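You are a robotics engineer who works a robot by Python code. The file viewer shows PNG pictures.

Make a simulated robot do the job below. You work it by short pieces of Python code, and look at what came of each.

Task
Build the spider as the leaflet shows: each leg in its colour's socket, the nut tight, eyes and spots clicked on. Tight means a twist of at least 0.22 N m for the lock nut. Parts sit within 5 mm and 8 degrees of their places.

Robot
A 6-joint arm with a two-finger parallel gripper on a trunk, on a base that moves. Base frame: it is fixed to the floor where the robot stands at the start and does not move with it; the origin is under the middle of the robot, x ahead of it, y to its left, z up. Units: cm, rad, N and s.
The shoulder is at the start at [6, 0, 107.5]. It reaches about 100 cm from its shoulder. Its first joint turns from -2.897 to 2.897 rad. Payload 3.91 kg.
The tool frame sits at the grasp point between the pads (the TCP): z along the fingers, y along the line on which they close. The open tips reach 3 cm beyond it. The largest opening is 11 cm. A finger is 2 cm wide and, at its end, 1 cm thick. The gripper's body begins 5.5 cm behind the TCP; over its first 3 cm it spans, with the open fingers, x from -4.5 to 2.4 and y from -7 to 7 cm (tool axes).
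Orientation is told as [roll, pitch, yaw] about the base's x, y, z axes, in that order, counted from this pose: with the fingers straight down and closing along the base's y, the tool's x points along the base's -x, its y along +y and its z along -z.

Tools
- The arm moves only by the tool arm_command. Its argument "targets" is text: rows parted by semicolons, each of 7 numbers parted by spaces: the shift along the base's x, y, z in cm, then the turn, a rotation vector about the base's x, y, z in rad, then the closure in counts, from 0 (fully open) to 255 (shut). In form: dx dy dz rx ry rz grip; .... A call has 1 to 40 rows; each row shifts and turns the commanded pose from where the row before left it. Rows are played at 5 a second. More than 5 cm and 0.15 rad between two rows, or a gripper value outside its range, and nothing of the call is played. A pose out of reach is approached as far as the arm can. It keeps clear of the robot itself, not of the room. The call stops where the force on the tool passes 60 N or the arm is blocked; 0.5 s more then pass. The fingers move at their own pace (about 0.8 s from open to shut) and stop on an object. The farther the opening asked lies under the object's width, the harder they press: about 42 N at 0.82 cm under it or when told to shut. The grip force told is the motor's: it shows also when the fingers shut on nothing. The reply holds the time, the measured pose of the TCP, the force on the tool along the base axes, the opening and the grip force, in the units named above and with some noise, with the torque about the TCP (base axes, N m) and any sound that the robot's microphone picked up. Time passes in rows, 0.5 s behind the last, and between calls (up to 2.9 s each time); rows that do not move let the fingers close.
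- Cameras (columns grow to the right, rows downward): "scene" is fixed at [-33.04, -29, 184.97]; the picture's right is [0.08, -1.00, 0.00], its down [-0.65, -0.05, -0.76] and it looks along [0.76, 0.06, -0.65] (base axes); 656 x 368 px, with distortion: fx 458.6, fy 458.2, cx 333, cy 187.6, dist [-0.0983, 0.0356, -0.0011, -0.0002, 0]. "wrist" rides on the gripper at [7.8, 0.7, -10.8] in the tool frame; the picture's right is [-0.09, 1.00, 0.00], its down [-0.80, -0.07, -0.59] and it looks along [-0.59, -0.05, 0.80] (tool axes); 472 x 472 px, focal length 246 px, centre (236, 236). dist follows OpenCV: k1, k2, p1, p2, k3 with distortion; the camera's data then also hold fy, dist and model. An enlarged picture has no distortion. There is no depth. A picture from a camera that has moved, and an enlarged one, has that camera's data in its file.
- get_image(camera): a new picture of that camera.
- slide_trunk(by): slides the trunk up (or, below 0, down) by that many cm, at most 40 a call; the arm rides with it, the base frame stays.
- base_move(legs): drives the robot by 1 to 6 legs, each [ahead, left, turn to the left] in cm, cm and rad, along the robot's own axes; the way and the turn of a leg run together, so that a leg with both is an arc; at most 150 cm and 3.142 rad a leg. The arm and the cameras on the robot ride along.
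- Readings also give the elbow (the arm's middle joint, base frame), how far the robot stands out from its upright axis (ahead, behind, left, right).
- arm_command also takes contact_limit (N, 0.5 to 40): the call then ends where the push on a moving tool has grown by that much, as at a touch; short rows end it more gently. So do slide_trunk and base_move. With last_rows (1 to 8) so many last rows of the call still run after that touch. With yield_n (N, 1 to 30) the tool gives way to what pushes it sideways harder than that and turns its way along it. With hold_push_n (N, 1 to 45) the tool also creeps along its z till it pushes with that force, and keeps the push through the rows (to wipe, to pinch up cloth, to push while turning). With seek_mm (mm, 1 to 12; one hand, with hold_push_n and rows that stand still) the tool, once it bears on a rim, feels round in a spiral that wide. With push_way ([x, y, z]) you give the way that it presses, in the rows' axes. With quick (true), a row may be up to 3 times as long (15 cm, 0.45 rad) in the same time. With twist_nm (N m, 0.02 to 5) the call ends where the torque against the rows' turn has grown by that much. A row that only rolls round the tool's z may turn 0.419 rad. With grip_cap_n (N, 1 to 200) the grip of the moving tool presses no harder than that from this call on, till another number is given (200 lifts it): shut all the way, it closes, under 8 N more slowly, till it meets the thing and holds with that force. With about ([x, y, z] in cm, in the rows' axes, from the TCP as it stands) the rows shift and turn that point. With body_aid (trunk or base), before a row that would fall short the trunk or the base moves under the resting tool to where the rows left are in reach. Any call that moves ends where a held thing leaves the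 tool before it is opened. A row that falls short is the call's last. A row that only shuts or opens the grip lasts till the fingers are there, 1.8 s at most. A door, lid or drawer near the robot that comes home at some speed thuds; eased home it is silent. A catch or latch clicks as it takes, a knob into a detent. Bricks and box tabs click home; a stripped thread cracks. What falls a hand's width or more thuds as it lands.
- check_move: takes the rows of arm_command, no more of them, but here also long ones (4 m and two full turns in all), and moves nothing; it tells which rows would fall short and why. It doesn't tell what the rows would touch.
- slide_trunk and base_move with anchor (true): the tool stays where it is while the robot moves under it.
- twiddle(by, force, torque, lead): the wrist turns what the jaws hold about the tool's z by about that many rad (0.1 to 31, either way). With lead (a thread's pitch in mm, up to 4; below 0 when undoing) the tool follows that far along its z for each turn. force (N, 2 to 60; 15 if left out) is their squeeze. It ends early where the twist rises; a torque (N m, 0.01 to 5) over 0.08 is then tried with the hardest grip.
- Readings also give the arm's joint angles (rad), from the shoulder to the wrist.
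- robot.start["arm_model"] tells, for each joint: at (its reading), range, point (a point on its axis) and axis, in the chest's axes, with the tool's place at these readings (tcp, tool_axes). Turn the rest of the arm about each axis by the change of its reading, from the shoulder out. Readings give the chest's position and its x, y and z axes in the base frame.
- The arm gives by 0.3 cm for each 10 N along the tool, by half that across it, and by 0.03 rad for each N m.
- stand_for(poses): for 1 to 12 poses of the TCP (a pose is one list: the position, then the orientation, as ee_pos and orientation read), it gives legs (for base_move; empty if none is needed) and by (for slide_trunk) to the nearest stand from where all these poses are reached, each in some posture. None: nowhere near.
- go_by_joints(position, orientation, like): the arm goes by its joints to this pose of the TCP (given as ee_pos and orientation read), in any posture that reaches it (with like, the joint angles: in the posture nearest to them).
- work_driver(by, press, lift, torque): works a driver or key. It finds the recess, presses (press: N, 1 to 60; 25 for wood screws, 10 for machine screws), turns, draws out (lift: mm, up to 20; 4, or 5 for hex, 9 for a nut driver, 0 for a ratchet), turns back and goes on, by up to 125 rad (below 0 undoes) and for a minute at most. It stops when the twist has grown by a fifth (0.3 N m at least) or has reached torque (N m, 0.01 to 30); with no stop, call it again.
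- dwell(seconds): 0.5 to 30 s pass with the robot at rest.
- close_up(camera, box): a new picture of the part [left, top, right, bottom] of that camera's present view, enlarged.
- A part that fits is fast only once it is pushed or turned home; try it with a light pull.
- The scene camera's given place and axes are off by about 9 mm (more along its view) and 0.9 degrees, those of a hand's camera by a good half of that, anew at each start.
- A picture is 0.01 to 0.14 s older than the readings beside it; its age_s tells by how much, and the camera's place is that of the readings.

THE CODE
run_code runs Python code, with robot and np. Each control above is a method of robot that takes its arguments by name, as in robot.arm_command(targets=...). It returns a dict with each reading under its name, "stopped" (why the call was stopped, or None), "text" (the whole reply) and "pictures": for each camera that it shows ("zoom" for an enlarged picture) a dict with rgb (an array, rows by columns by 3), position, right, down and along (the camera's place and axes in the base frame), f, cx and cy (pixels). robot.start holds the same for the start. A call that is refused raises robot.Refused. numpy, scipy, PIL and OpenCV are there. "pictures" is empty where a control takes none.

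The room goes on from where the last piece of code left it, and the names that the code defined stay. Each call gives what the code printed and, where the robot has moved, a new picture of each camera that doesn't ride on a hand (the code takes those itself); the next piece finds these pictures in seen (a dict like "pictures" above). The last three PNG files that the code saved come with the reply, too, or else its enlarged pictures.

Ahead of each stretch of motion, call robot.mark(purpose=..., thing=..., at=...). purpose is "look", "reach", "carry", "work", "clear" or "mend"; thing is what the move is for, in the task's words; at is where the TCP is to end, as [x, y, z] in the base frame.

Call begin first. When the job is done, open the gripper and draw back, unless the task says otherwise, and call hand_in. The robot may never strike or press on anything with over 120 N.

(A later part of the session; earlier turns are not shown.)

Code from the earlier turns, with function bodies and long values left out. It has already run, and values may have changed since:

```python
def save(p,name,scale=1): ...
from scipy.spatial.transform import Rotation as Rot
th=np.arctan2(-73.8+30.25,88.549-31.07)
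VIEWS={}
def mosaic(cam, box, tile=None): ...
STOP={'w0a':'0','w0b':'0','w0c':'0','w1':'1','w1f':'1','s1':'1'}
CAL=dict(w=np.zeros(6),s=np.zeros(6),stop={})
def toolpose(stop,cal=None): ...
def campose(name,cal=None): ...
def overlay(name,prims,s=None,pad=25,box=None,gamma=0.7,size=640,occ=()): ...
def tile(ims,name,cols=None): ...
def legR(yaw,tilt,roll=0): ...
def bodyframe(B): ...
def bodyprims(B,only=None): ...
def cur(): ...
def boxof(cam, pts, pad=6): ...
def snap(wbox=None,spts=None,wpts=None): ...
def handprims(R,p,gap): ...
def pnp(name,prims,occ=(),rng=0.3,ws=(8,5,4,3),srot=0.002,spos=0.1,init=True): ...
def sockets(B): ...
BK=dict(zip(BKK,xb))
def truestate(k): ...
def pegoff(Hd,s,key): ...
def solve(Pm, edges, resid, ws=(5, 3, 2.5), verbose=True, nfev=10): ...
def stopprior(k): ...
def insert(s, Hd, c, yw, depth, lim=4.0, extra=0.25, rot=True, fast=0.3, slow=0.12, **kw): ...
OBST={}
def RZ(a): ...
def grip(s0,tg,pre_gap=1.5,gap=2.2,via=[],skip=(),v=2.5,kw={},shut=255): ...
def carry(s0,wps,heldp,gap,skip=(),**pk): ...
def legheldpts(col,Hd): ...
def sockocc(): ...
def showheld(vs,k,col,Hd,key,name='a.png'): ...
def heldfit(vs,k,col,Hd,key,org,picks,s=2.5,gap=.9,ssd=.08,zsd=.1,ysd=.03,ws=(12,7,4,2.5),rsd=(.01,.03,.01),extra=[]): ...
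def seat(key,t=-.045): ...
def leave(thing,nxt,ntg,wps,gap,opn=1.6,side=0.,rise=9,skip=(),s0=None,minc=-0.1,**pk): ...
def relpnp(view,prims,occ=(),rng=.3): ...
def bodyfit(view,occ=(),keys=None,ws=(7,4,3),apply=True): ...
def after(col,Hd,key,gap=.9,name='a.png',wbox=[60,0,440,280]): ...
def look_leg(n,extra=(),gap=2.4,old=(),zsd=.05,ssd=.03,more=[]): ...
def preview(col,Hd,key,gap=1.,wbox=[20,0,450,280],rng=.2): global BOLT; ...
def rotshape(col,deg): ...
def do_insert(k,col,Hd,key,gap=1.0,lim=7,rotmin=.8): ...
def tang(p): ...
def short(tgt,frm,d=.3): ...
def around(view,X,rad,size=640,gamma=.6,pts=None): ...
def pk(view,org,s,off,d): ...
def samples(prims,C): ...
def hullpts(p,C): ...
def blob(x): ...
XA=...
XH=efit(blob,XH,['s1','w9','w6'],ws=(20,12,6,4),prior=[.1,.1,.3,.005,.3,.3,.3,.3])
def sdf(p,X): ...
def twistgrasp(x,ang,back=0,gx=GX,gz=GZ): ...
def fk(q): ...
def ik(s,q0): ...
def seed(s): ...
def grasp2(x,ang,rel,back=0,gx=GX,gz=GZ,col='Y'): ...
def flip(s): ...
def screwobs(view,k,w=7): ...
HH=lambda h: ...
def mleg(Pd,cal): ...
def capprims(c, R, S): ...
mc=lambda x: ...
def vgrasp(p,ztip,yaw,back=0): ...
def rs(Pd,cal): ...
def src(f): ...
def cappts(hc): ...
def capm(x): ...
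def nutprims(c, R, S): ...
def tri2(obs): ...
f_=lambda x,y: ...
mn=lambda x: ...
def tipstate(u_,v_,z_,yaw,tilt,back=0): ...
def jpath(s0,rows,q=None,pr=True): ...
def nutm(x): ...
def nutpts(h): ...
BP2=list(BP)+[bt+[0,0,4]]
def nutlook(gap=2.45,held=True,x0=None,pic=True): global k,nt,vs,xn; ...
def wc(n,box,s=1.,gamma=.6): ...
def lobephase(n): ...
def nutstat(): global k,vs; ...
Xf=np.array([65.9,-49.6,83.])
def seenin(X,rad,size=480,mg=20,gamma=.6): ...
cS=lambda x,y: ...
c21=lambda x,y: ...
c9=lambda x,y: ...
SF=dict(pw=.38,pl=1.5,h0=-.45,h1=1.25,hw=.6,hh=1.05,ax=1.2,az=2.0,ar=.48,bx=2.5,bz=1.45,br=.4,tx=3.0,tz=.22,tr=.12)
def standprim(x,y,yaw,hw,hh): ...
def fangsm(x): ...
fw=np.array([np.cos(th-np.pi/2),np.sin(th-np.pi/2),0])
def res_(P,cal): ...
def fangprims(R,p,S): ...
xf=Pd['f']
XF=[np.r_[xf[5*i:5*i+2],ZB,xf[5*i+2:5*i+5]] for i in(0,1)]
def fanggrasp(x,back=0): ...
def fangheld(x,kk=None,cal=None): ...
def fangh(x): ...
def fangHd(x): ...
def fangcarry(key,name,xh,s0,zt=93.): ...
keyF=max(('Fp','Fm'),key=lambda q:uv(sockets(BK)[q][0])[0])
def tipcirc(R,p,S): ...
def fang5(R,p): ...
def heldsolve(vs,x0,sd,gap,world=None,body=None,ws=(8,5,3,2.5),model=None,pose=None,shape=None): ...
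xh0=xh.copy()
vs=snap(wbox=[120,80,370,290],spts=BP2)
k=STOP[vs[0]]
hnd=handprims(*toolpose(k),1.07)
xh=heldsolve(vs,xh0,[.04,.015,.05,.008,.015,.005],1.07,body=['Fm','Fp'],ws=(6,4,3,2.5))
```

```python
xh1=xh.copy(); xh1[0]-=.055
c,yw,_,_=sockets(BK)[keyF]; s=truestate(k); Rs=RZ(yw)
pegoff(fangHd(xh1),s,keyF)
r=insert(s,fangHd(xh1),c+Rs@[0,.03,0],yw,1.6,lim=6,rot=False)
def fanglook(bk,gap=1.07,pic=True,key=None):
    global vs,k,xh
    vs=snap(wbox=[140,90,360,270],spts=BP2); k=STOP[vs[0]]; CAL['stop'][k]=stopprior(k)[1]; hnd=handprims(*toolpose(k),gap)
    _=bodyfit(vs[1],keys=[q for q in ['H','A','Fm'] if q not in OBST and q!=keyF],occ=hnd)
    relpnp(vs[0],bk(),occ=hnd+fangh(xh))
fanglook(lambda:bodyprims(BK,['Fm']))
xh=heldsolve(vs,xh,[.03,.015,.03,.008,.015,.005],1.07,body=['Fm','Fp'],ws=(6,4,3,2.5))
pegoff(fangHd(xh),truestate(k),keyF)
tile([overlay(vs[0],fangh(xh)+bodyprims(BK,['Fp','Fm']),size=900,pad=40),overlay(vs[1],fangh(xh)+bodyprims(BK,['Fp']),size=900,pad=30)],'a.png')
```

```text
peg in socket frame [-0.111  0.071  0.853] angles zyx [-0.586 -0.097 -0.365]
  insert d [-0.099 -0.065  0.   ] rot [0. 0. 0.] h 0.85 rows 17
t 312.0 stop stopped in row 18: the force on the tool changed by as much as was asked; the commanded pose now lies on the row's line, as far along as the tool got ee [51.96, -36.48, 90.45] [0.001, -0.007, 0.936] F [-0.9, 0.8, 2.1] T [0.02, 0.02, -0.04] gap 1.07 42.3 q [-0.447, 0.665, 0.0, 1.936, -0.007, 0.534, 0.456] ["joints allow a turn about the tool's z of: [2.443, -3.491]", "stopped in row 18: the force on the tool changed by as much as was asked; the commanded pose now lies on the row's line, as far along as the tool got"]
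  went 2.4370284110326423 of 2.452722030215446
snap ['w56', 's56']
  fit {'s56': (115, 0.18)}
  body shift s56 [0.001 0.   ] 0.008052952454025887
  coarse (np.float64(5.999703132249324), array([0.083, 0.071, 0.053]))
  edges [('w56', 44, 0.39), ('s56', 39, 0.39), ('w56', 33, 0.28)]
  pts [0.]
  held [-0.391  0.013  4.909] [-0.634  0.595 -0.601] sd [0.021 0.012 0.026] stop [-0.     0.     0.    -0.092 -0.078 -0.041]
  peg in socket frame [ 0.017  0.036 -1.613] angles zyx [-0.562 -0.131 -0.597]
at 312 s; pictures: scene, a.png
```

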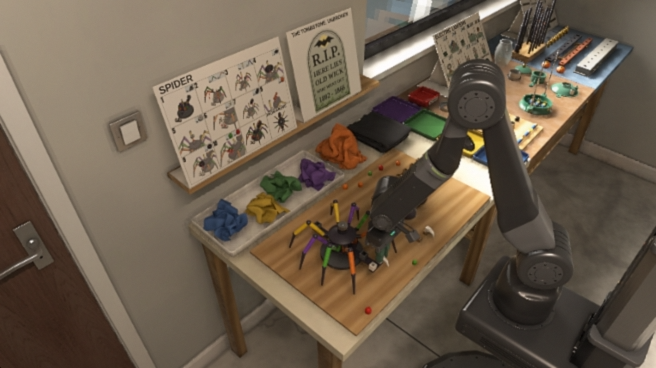

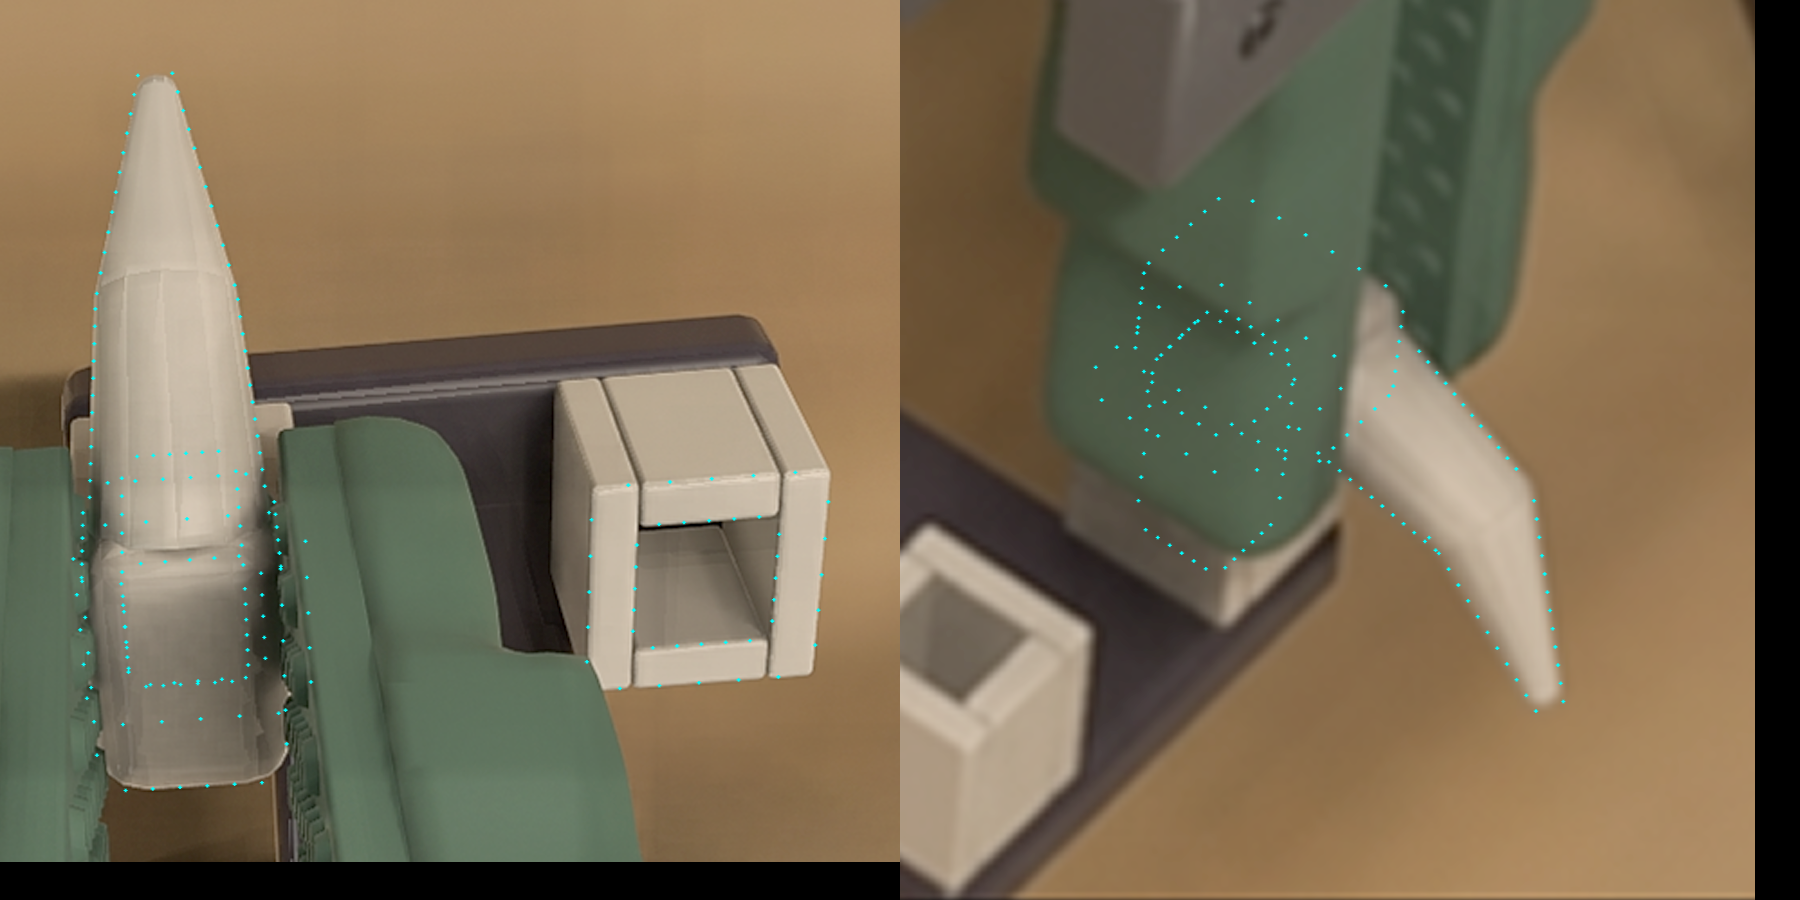

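```python
c,yw,_,_=sockets(BK)[keyF]; OBST[keyF]=fangprims(legR(yw,-.03,0),c-[0,0,1.6],SF)[1:]
tgF=fanggrasp(XF[1]); preF=fanggrasp(XF[1],3.2); s0=truestate(k)
mid=(s0+preF)/2; mid[:2]+=fw[:2]*2.5; mid[2]=93
w3=fanggrasp(XF[1],6)+[*(-1.5*np.array([np.cos(th),np.sin(th)])),0,0,0,0]
r=leave('fang','fang',tgF,[mid,w3,preF],2.4,opn=2.0,rise=2.6,s0=s0,blend=[1.,6,2],vend=.3,acc=.35)
vs=snap(wbox=[150,60,340,260],spts=[Xf+[a,b,c_] for a in(-5,5) for b in(-5,5) for c_ in(-2,4)]); k=STOP[vs[0]]; CAL['stop'][k]=stopprior(k)[1]
hnd=handprims(*toolpose(k),2.4); f2p=fangsm(xf)[5:]
relpnp(vs[0],f2p,occ=hnd); pnp(vs[0],f2p,occ=hnd,init=False,ws=(5,4,3),spos=.1); print(truestate(k)-preF)
tile([overlay(vs[0],f2p,size=900,pad=50),overlay(vs[1],f2p,size=800)],'a.png')
```

```text
clearance [('Fp', (0.38, 0)), ('body', (0.77, 0)), ('Op', (2.15, 2)), ('fang2', (2.23, 8))] of 9
t 315.4 stop None ee [68.47, -51.51, 88.95] [-0.002, -0.064, 0.913] F [-0.7, 0.5, 0.0] T [0.01, -0.01, 0.01] gap 2.37 0.1 q [0.162, 0.677, 0.0, 2.014, 0.019, 0.384, -0.157] ["joints allow a turn about the tool's z of: [3.142, -2.793]"]
rows 9 err [0.158 0.133 0.059] [ 0.071  0.027 -0.09 ]
snap ['w57', 's57']
  coarse (np.float64(4.763364427732163), array([-0.014,  0.134,  0.043]))
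  pnp w57 n 69 med 0.33 rot [-0.109 -0.097 -0.204] pos [ 0.079 -0.081 -0.243]
[ 0.237  0.052 -0.185  0.001  0.    -0.002]
at 315 s; pictures: scene, a.png
```

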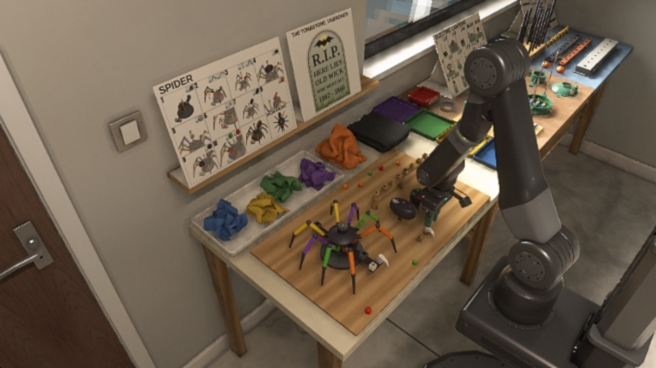

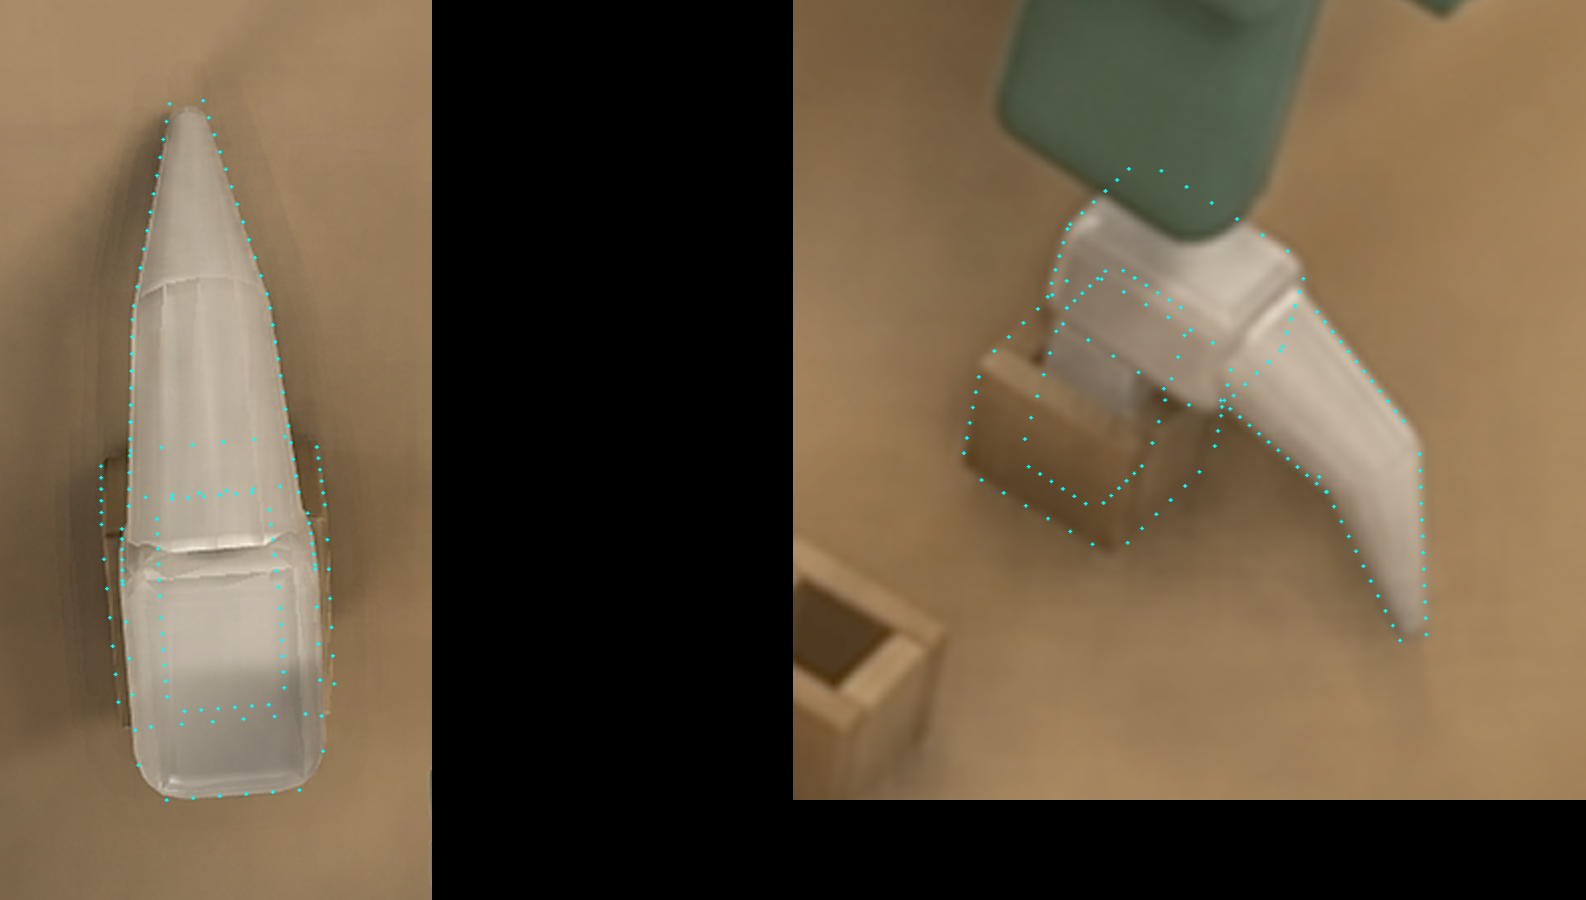

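```python
s0=truestate(k); ray_=XF[1][:3]+[0,0,2]-campose(vs[0])[1]; ray_/=np.linalg.norm(ray_); s0[:3]-=ray_*.17
r=grip(s0,tgF,pre_gap=1.8,gap=2.4)
vs=snap(wbox=[170,100,320,260],spts=[Xf+[a,b,c_] for a in(-4,4) for b in(-4,4) for c_ in(-2,3)]); k=STOP[vs[0]]; CAL['stop'][k]=stopprior(k)[1]
xh=heldsolve(vs,[-.35,0,4.9,0,0,0],[.2,.02,.2,.01,.02,.005],1.07,world=XF[1],ws=(12,8,5,3,2.5))
assert abs(xh[0]+.35)<.3 and abs(xh[2]-4.9)<.3 and np.abs(xh[3:]).max()<.03 and 1<r['finger_gap']<1.2
xh0=xh.copy(); keyF='Fm'
r=fangcarry(keyF,'fang2',np.r_[xh[0]-.03,0,xh[2],0,0,0],truestate(k))
vs=snap(wbox=[120,80,370,290],spts=BP2); k=STOP[vs[0]]; CAL['stop'][k]=stopprior(k)[1]
tile([overlay(vs[0],fangh(xh)+bodyprims(BK,['H','Fp','Fm']),size=900,pad=80),overlay(vs[1],fangh(xh)+bodyprims(BK,['H','Fp','Fm']),size=900,pad=30)],'a.png')
```

```text
clearance [('fang2', (0.58, 2)), ('stands', (0.8, 3)), ('board', (1.8, 3)), ('abd', (4.17, 0))] of 4
t 318.1 stop None ee [68.33, -51.33, 85.86] [0.0, -0.062, 0.914] F [0.2, 0.2, 0.1] T [0.02, 0.0, -0.03] gap 1.06 42.2 q [0.157, 0.768, 0.0, 2.011, 0.026, 0.3, -0.159] ['mean force: [0.01, 0.07, -0.04]', "joints allow a turn about the tool's z of: [3.142, -2.793]"]
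snap ['w58', 's58']
  edges [('w58', 47, 0.63), ('s58', 37, 0.3)]
  pts [-0.6  0.4  0.2 -0.6 -0.2  1.1]
  held [-0.343 -0.013  4.97 ] [0.61  0.072 0.304] sd [0.035 0.012 0.051] stop [-0.    -0.    -0.     0.066 -0.05  -0.073]
  clearance [('Fp', (0.46, 8)), ('body', (0.8, 9)), ('Op', (3.2, 5)), ('Om', (3.7, 9)), ('abd', (4.22, 0))] of 10
  clearance [('Fp', (0.46, 8)), ('body', (0.8, 9)), ('Op', (3.2, 5)), ('Om', (3.7, 9))] of 10
t 320.6 stop None ee [49.37, -34.63, 92.75] [-0.001, -0.003, 0.93] F [-0.8, 0.4, -1.2] T [0.01, 0.0, 0.01] gap 1.06 41.7 q [-0.522, 0.618, 0.0, 1.894, -0.002, 0.627, 0.529] ["joints allow a turn about the tool's z of: [2.443, -3.491]"]
snap ['w59', 's59']
at 321 s; pictures: scene, a.png
```

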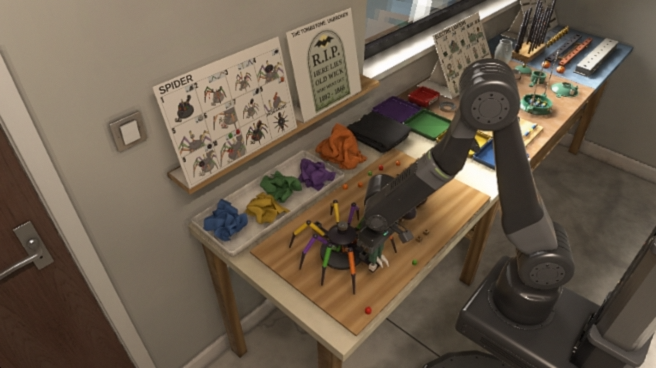

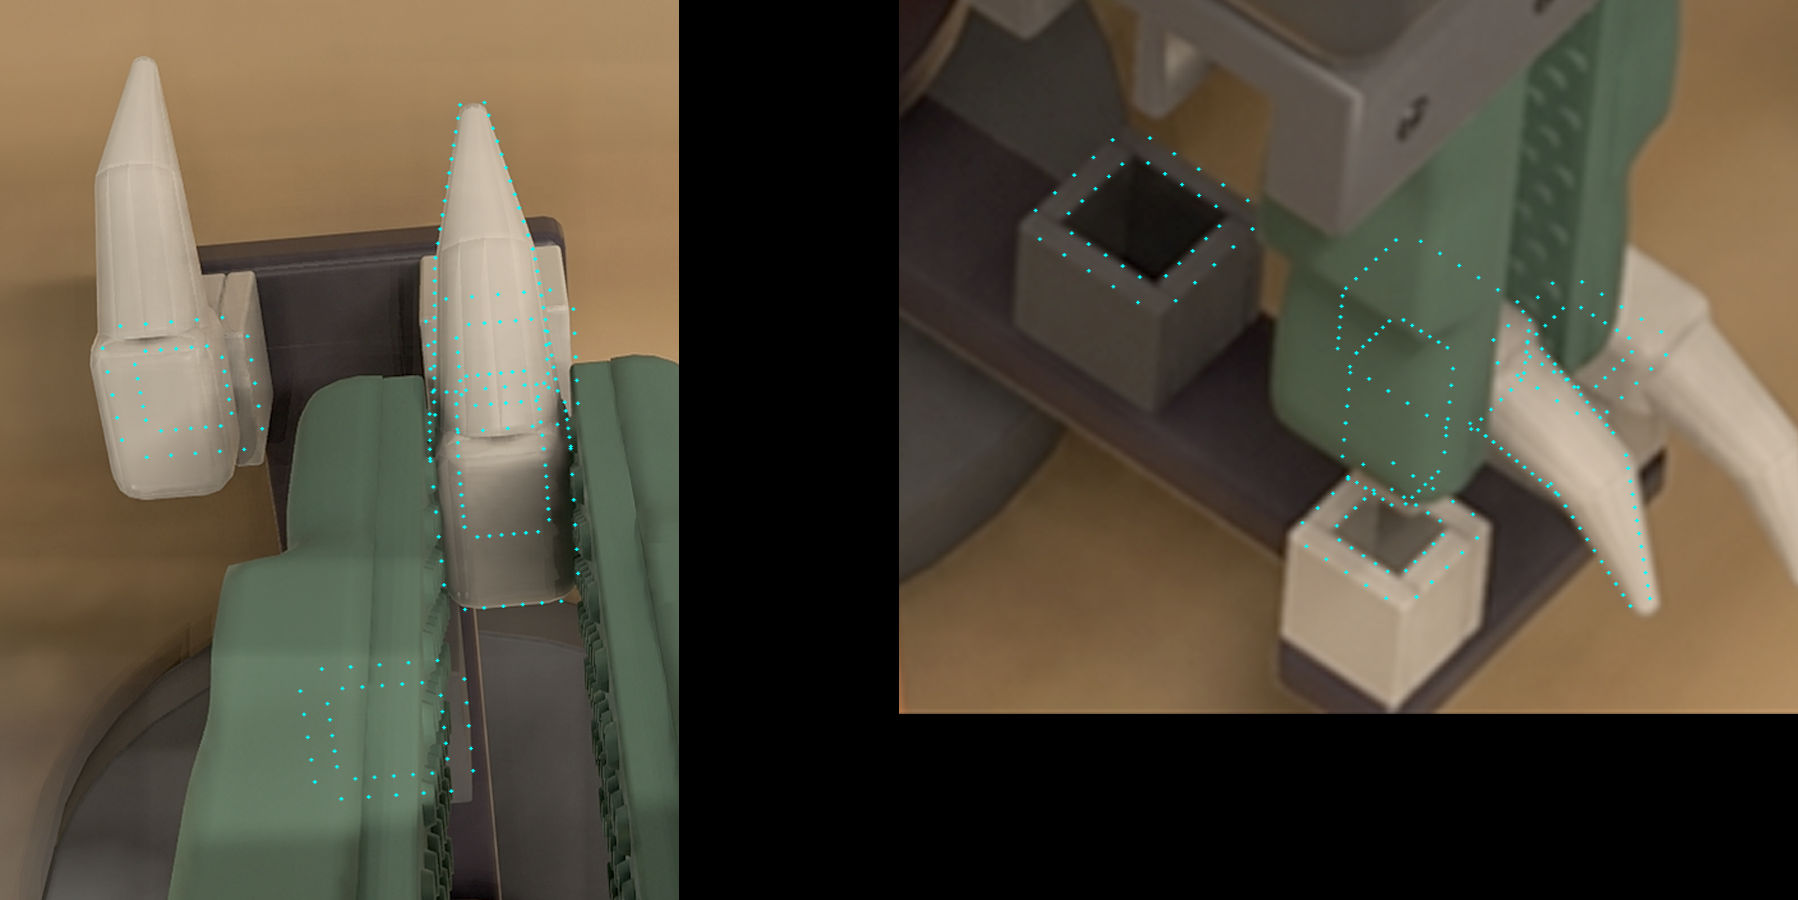

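```python
def barprims(x,B=None):
    B=B or BK; R,c=bodyframe(B); c=np.array([c[0],c[1],0]); o=[('box',c+R@[x[0],0,0]+[0,0,x[1]],R,np.array(x[2:5]),.08)]
    for q in('Fp','Fm'): o.append(('box',sockets(B)[q][0]-[0,0,.8],R,np.array([B['fho'],B['fho'],.8]),.03))
    return o
xb0=np.array([12.43,85.2,.85,2.45,.3])
def qfit(model,x0,sd,views,ws=(8,5,3,2.5),occ={},mu=None):
    Pd,sg=solve({'x':(np.array(x0,float),np.array(x0 if mu is None else mu,float),np.array(sd,float))},[(n,lambda P,cal:model(P['x']),occ.get(n,()),1.) for n in views],lambda P,cal:[0.],ws=ws); return Pd['x']
oc={'w55':handprims(*toolpose('55'),1.07)+fang5(*fangheld(np.array([-.4,0,4.92,0,0,0]),'55'))}
XB=qfit(barprims,xb0,[.1,.15,.15,.15,.1],['w55','w40','w41','w42','sAll'],occ=oc,ws=(14,8,5,3,2.5)); print(XB)
hnd=handprims(*toolpose(k),1.07); oc=hnd+fangh(xh)+OBST['Fp']
relpnp(vs[0],barprims(XB)+bodyprims(BK,['Fm'])[1:],occ=oc)
kk=k; Pm={'h':(xh0,xh0,np.array([.04,.015,.05,.008,.015,.005])),'stop:'+k:stopprior(k)}; fn=lambda P,cal:fang5(*fangheld(P['h'],k,cal))
Pd,sg=solve(Pm,[(vs[0],fn,hnd,1.),(vs[1],fn,hnd,1.),(vs[0],lambda P,cal:barprims(XB),oc,1.),(vs[0],lambda P,cal:bodyprims(BK,['Fm'])[1:],oc,1.)],lambda P,cal:[0.],ws=(6,4,3,2.5)); xh=Pd['h']; print(xh)
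pegoff(fangHd(xh),truestate(k),keyF)
tile([overlay('w55',barprims(XB),size=900,pad=30),overlay(vs[0],fangh(xh)+barprims(XB)+bodyprims(BK,['Fm'])[1:],size=900,pad=40),overlay(vs[1],fangh(xh)+bodyprims(BK,['Fm']),size=900,pad=20),around(vs[1],sockets(BK)[keyF][0]+[0,0,1],1.5,size=800)],'a.png',2)
```

```text
edges [('w55', 38, 0.58), ('w40', 49, 2.05), ('w41', 50, 2.35), ('w42', 51, 2.41), ('sAll', 56, 0.51)]
  pts [0.]
[12.457 85.109  0.662  2.387  0.55 ]
  coarse (np.float64(5.705296236405569), array([0.125, 0.11 , 0.071]))
  edges [('w59', 49, 0.39), ('s59', 43, 0.23), ('w59', 20, 0.25), ('w59', 5, 0.6)]
  pts [0.]
[-0.345 -0.005  4.965  0.014  0.002  0.012]
  peg in socket frame [0.073 0.024 0.78 ] angles zyx [0.622 0.067 0.735]
s59 org [449, 304] s 12.5
at 321 s; pictures: a.png
```

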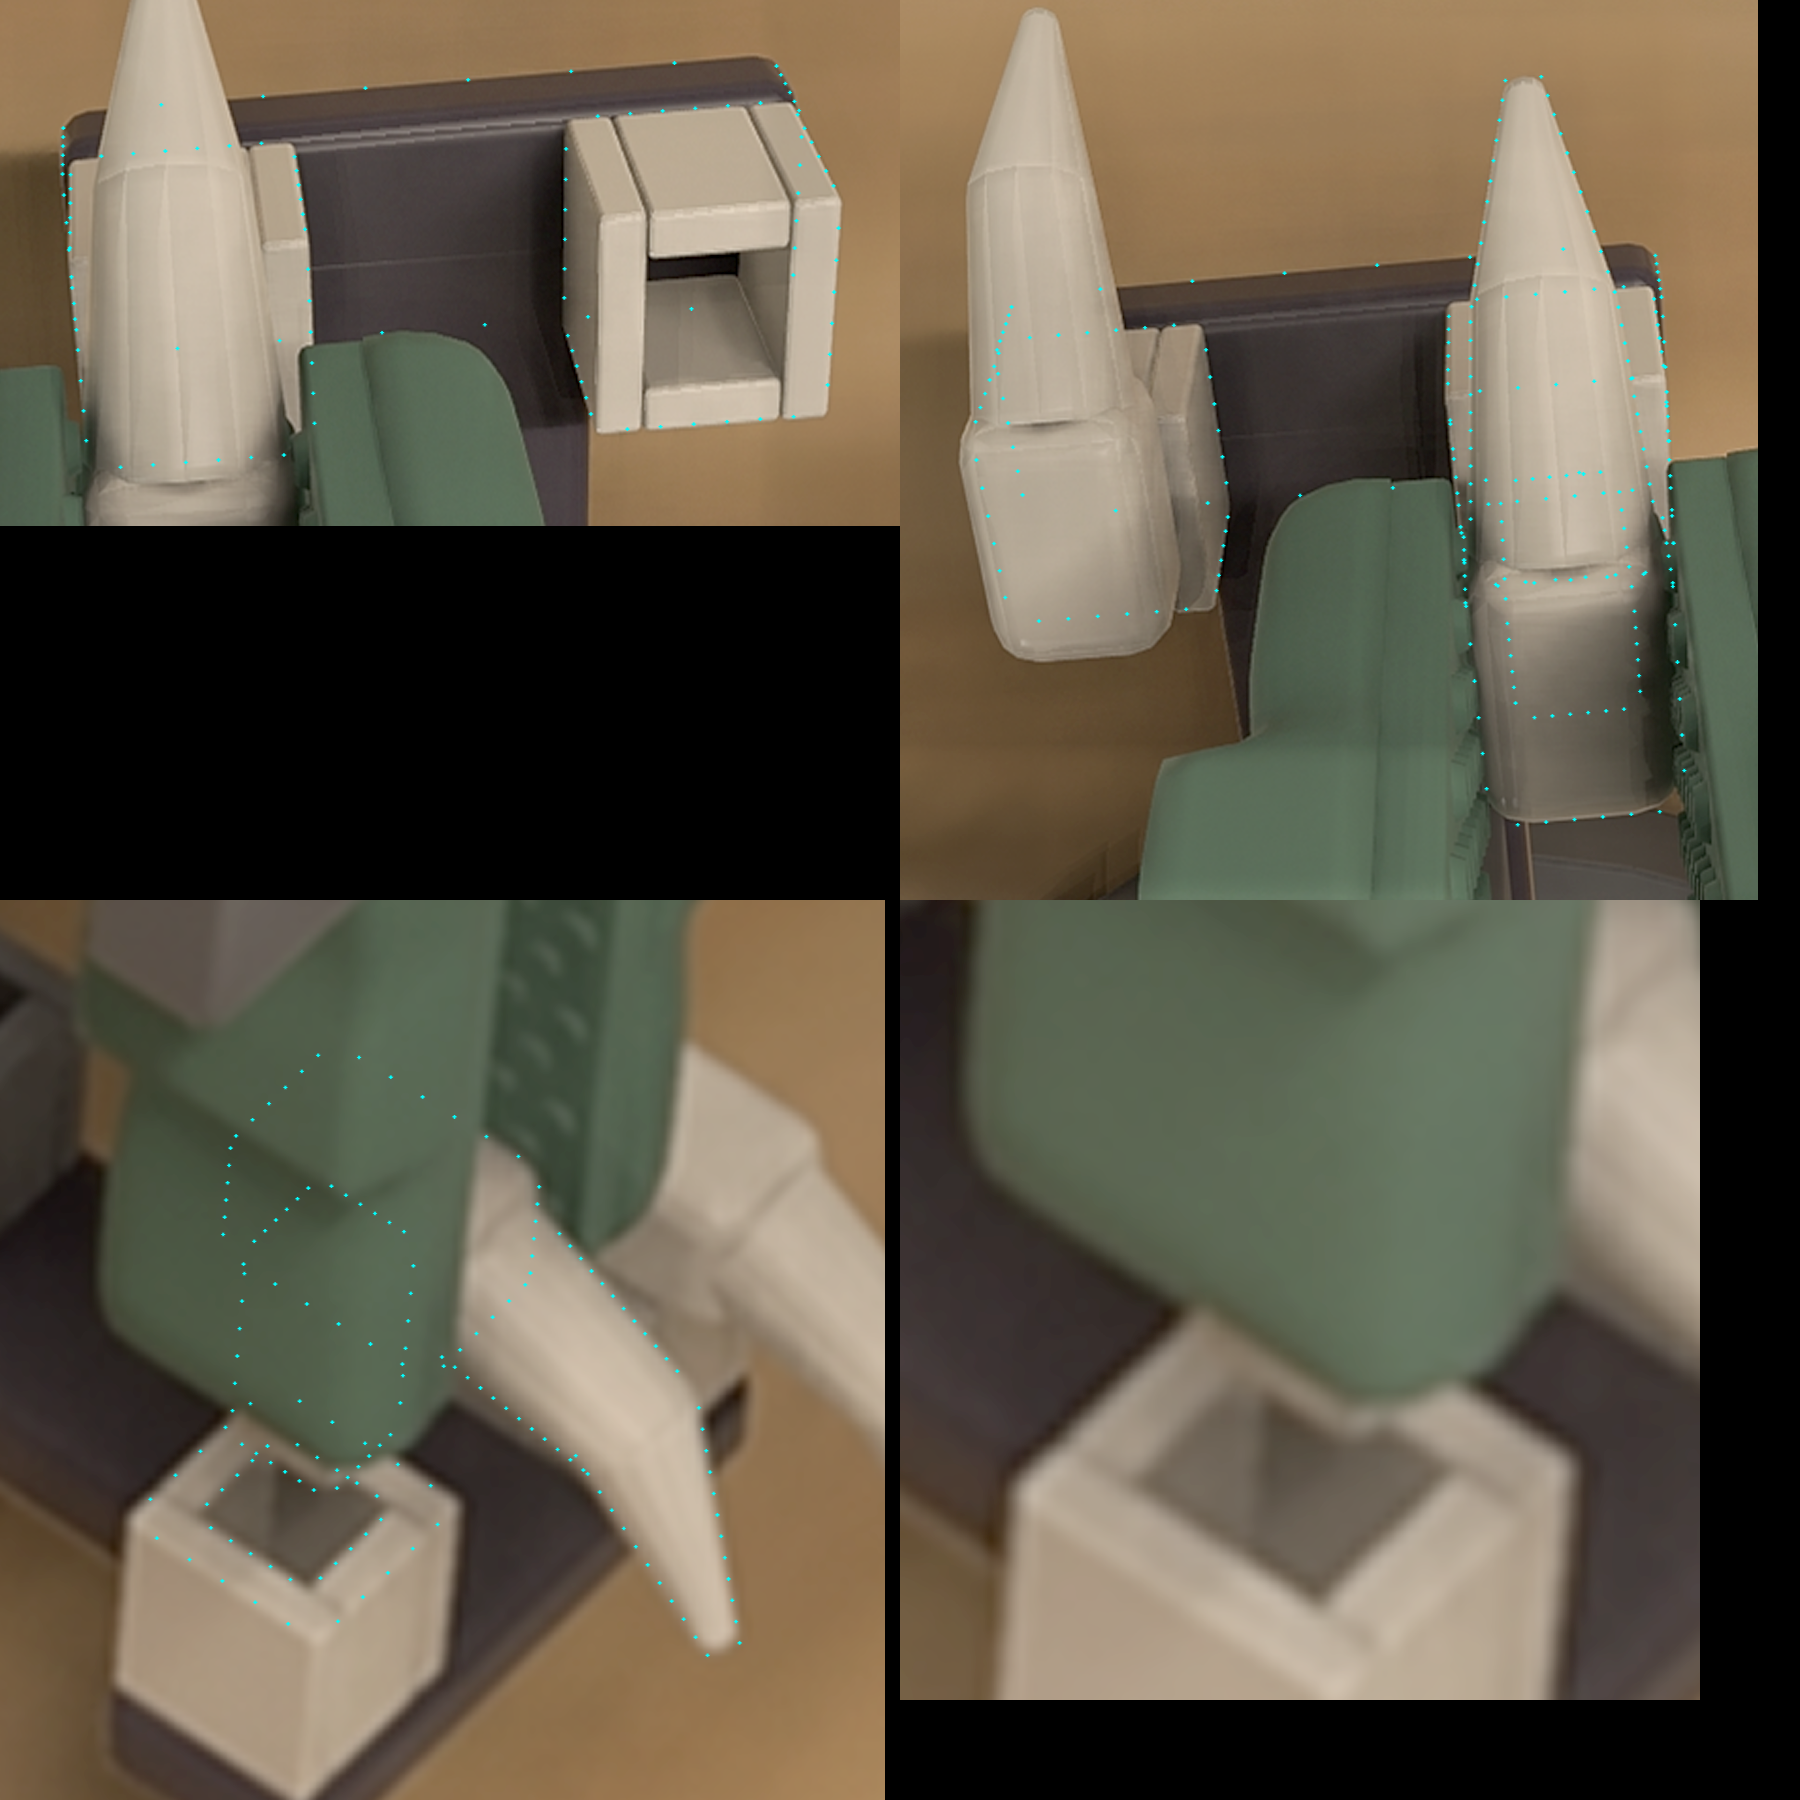

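```python
c,yw,_,_=sockets(BK)[keyF]; s=truestate(k); Rs=RZ(yw)
r=insert(s,fangHd(xh),c+Rs@[0.035,.024,0],yw,1.6,lim=6,rot=False)
vs=snap(wbox=[140,90,360,270],spts=BP2); k=STOP[vs[0]]; CAL['stop'][k]=stopprior(k)[1]; hnd=handprims(*toolpose(k),1.07); oc=hnd+fangh(xh)+OBST['Fp']
_=bodyfit(vs[1],keys=['H','A'],occ=hnd,apply=False)
relpnp(vs[0],barprims(XB),occ=oc)
Pm={'h':(xh,xh,np.array([.03,.015,.03,.008,.015,.005])),'stop:'+k:stopprior(k)}
Pd,sg=solve(Pm,[(vs[0],fn,hnd,1.),(vs[1],fn,hnd,1.),(vs[0],lambda P,cal:barprims(XB),oc,1.)],lambda P,cal:[0.],ws=(6,4,3,2.5)); xh=Pd['h']; print(xh)
pegoff(fangHd(xh),truestate(k),keyF)
tile([overlay(vs[0],fangh(xh)+barprims(XB),size=900,pad=40),overlay(vs[1],fangh(xh),size=900,pad=60)],'a.png',2)
```

```text
insert d [0.022 0.03  0.   ] rot [0. 0. 0.] h 0.78 rows 17
t 324.3 stop stopped in row 16: the force on the tool changed by as much as was asked; the commanded pose now lies on the row's line, as far along as the tool got ee [49.31, -34.54, 90.4] [0.001, -0.003, 0.93] F [0.3, 0.6, 1.8] T [0.05, 0.02, 0.01] gap 1.06 41.5 q [-0.52, 0.677, 0.0, 1.901, -0.002, 0.559, 0.527] ["joints allow a turn about the tool's z of: [2.443, -3.491]", "stopped in row 16: the force on the tool changed by as much as was asked; the commanded pose now lies on the row's line, as far along as the tool got"]
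  went 2.426026390160601 of 2.3797830752544855
snap ['w60', 's60']
  fit {'s60': (35, 0.16)}
  body shift s60 [ 0.002 -0.003] 0.025980430974248816
  coarse (np.float64(6.0), array([0.063, 0.042, 0.033]))
  edges [('w60', 46, 0.7), ('s60', 29, 0.32), ('w60', 10, 0.14)]
  pts [0.]
[-0.331 -0.007  4.951  0.012  0.004  0.011]
  peg in socket frame [ 0.041  0.011 -1.637] angles zyx [ 0.486 -0.014  0.596]
at 324 s; pictures: scene, a.png
```

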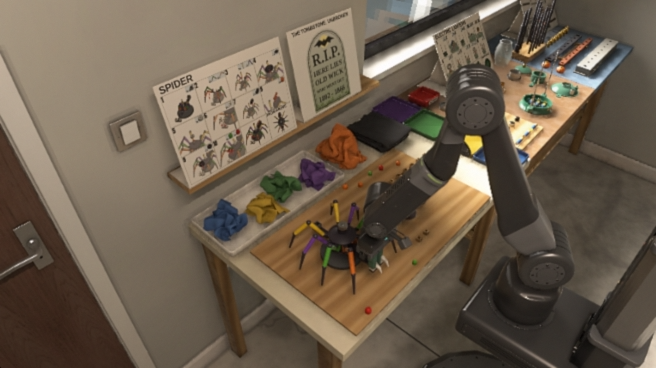

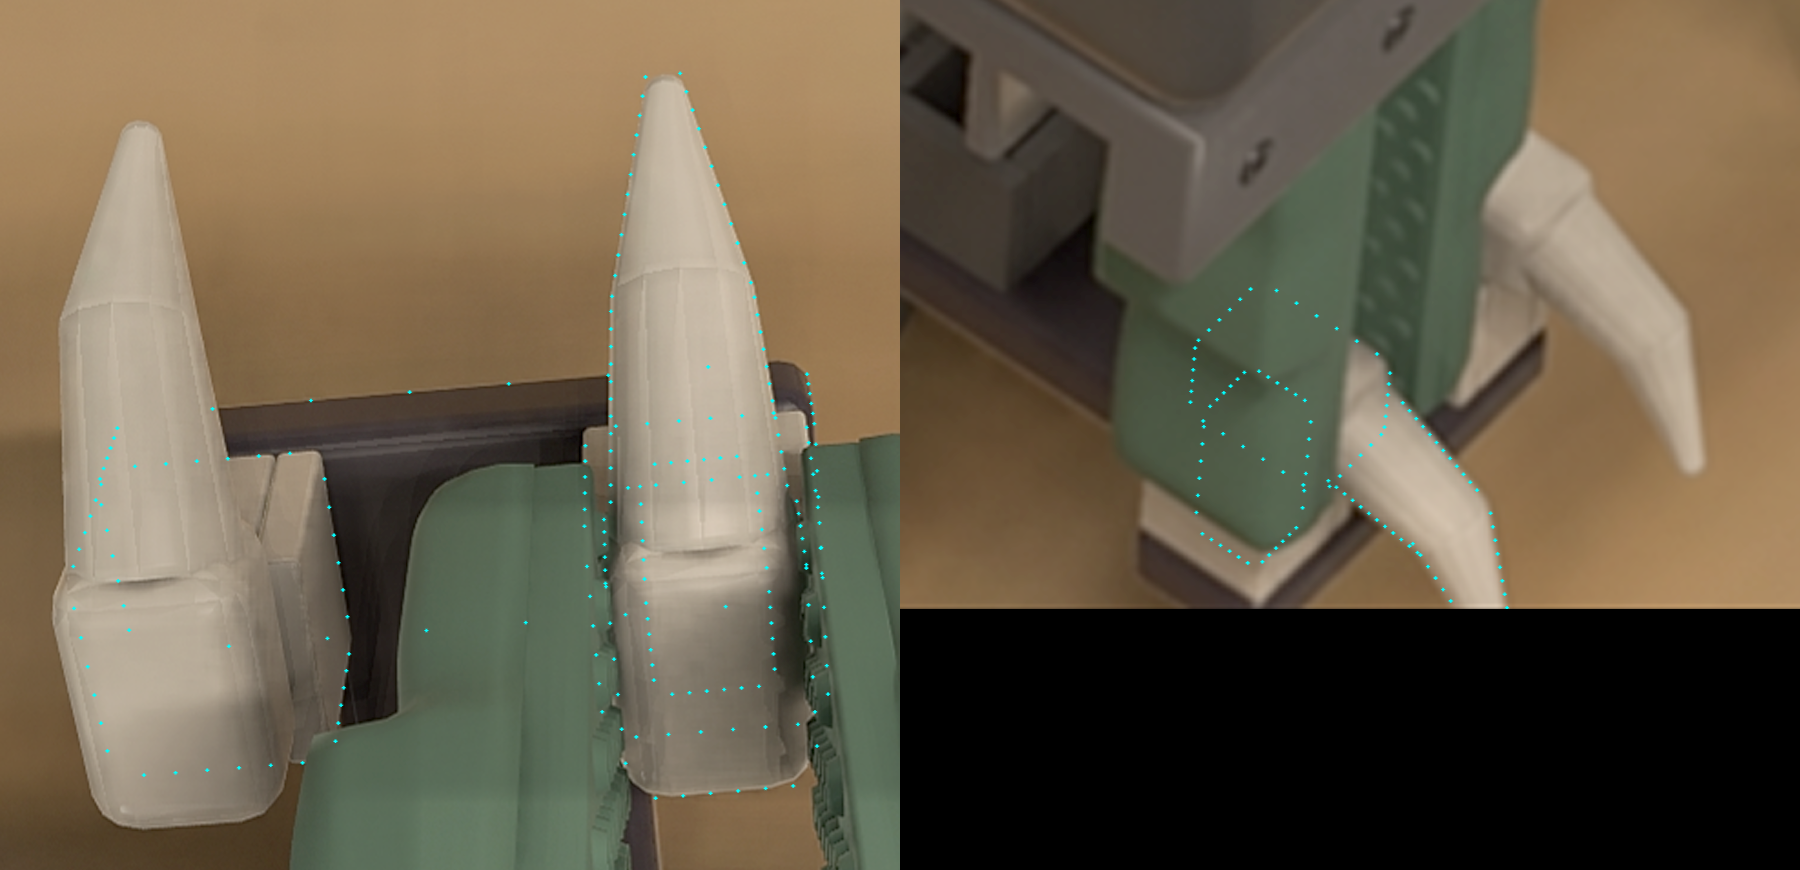

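```python
c,yw,_,_=sockets(BK)['Fm']; OBST['Fm']=fangprims(legR(yw,-.03,0),c-[0,0,1.6],SF)[1:]
ims,ns=seenin(XA[:3]-[0,0,1.5],6,size=480,mg=60); tile(ims[:16],'a.png',4)
ims,ns=seenin(XH[:3]-[0,0,1],4.5,size=480,mg=60); tile(ims[:16],'b.png',4)
VIEWS['sAb']=mosaic('scene',boxof('scene',[X+[a,b,c_] for X in(XA[:3],XH[:3]) for a in(-5,5) for b in(-5,5) for c_ in(-4,3)])); STOP['sAb']=k
save(VIEWS['sAb'],'c.png',2.2); print(XA,XH)
```

```text
w1 38.7 [ 44.7 -34.4 122.4] w1 org [105, 713] s 1.0573
w6 27.0 [ 95.1 -59.8  98.7] w6 org [353, 1033] s 0.7339
w9 28.4 [ 98.9 -46.8 104.1] w9 org [1782, 836] s 0.7742
w11 27.4 [ 58.6 -28.7 108.2] w11 org [2023, 894] s 0.7453
w12 27.0 [ 58.1 -28.8 107.1] w12 org [1650, 917] s 0.7339
w13 25.7 [ 58.2 -28.9 105.7] w13 org [1677, 943] s 0.6997
w21 37.5 [ 97.1 -73.8  99.8] w21 org [1806, 1345] s 1.0213
w29 19.2 [ 73.4 -37.3 105.1] w29 org [599, 184] s 0.5229
w44 33.3 [ 50.4 -25.4 107. ] w44 org [-34, 1042] s 0.9057
w6 20.3 [ 95.1 -59.8  98.7] w6 org [423, 701] s 0.7362
w9 21.2 [ 98.9 -46.8 104.1] w9 org [1961, 370] s 0.7717
w11 30.5 [ 58.6 -28.7 108.2] w11 org [2398, 1202] s 1.106
w21 31.9 [ 97.1 -73.8  99.8] w21 org [1665, 1234] s 1.1594
w29 19.9 [ 73.4 -37.3 105.1] w29 org [73, 378] s 0.7229
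[ 74.626 -43.378  85.403  -2.212   4.899   2.762   3.348   2.182] [ 81.786 -48.886  84.602  -2.227   2.971   2.97    2.903   1.322]
at 324 s; pictures: a.png, b.png, c.png
```

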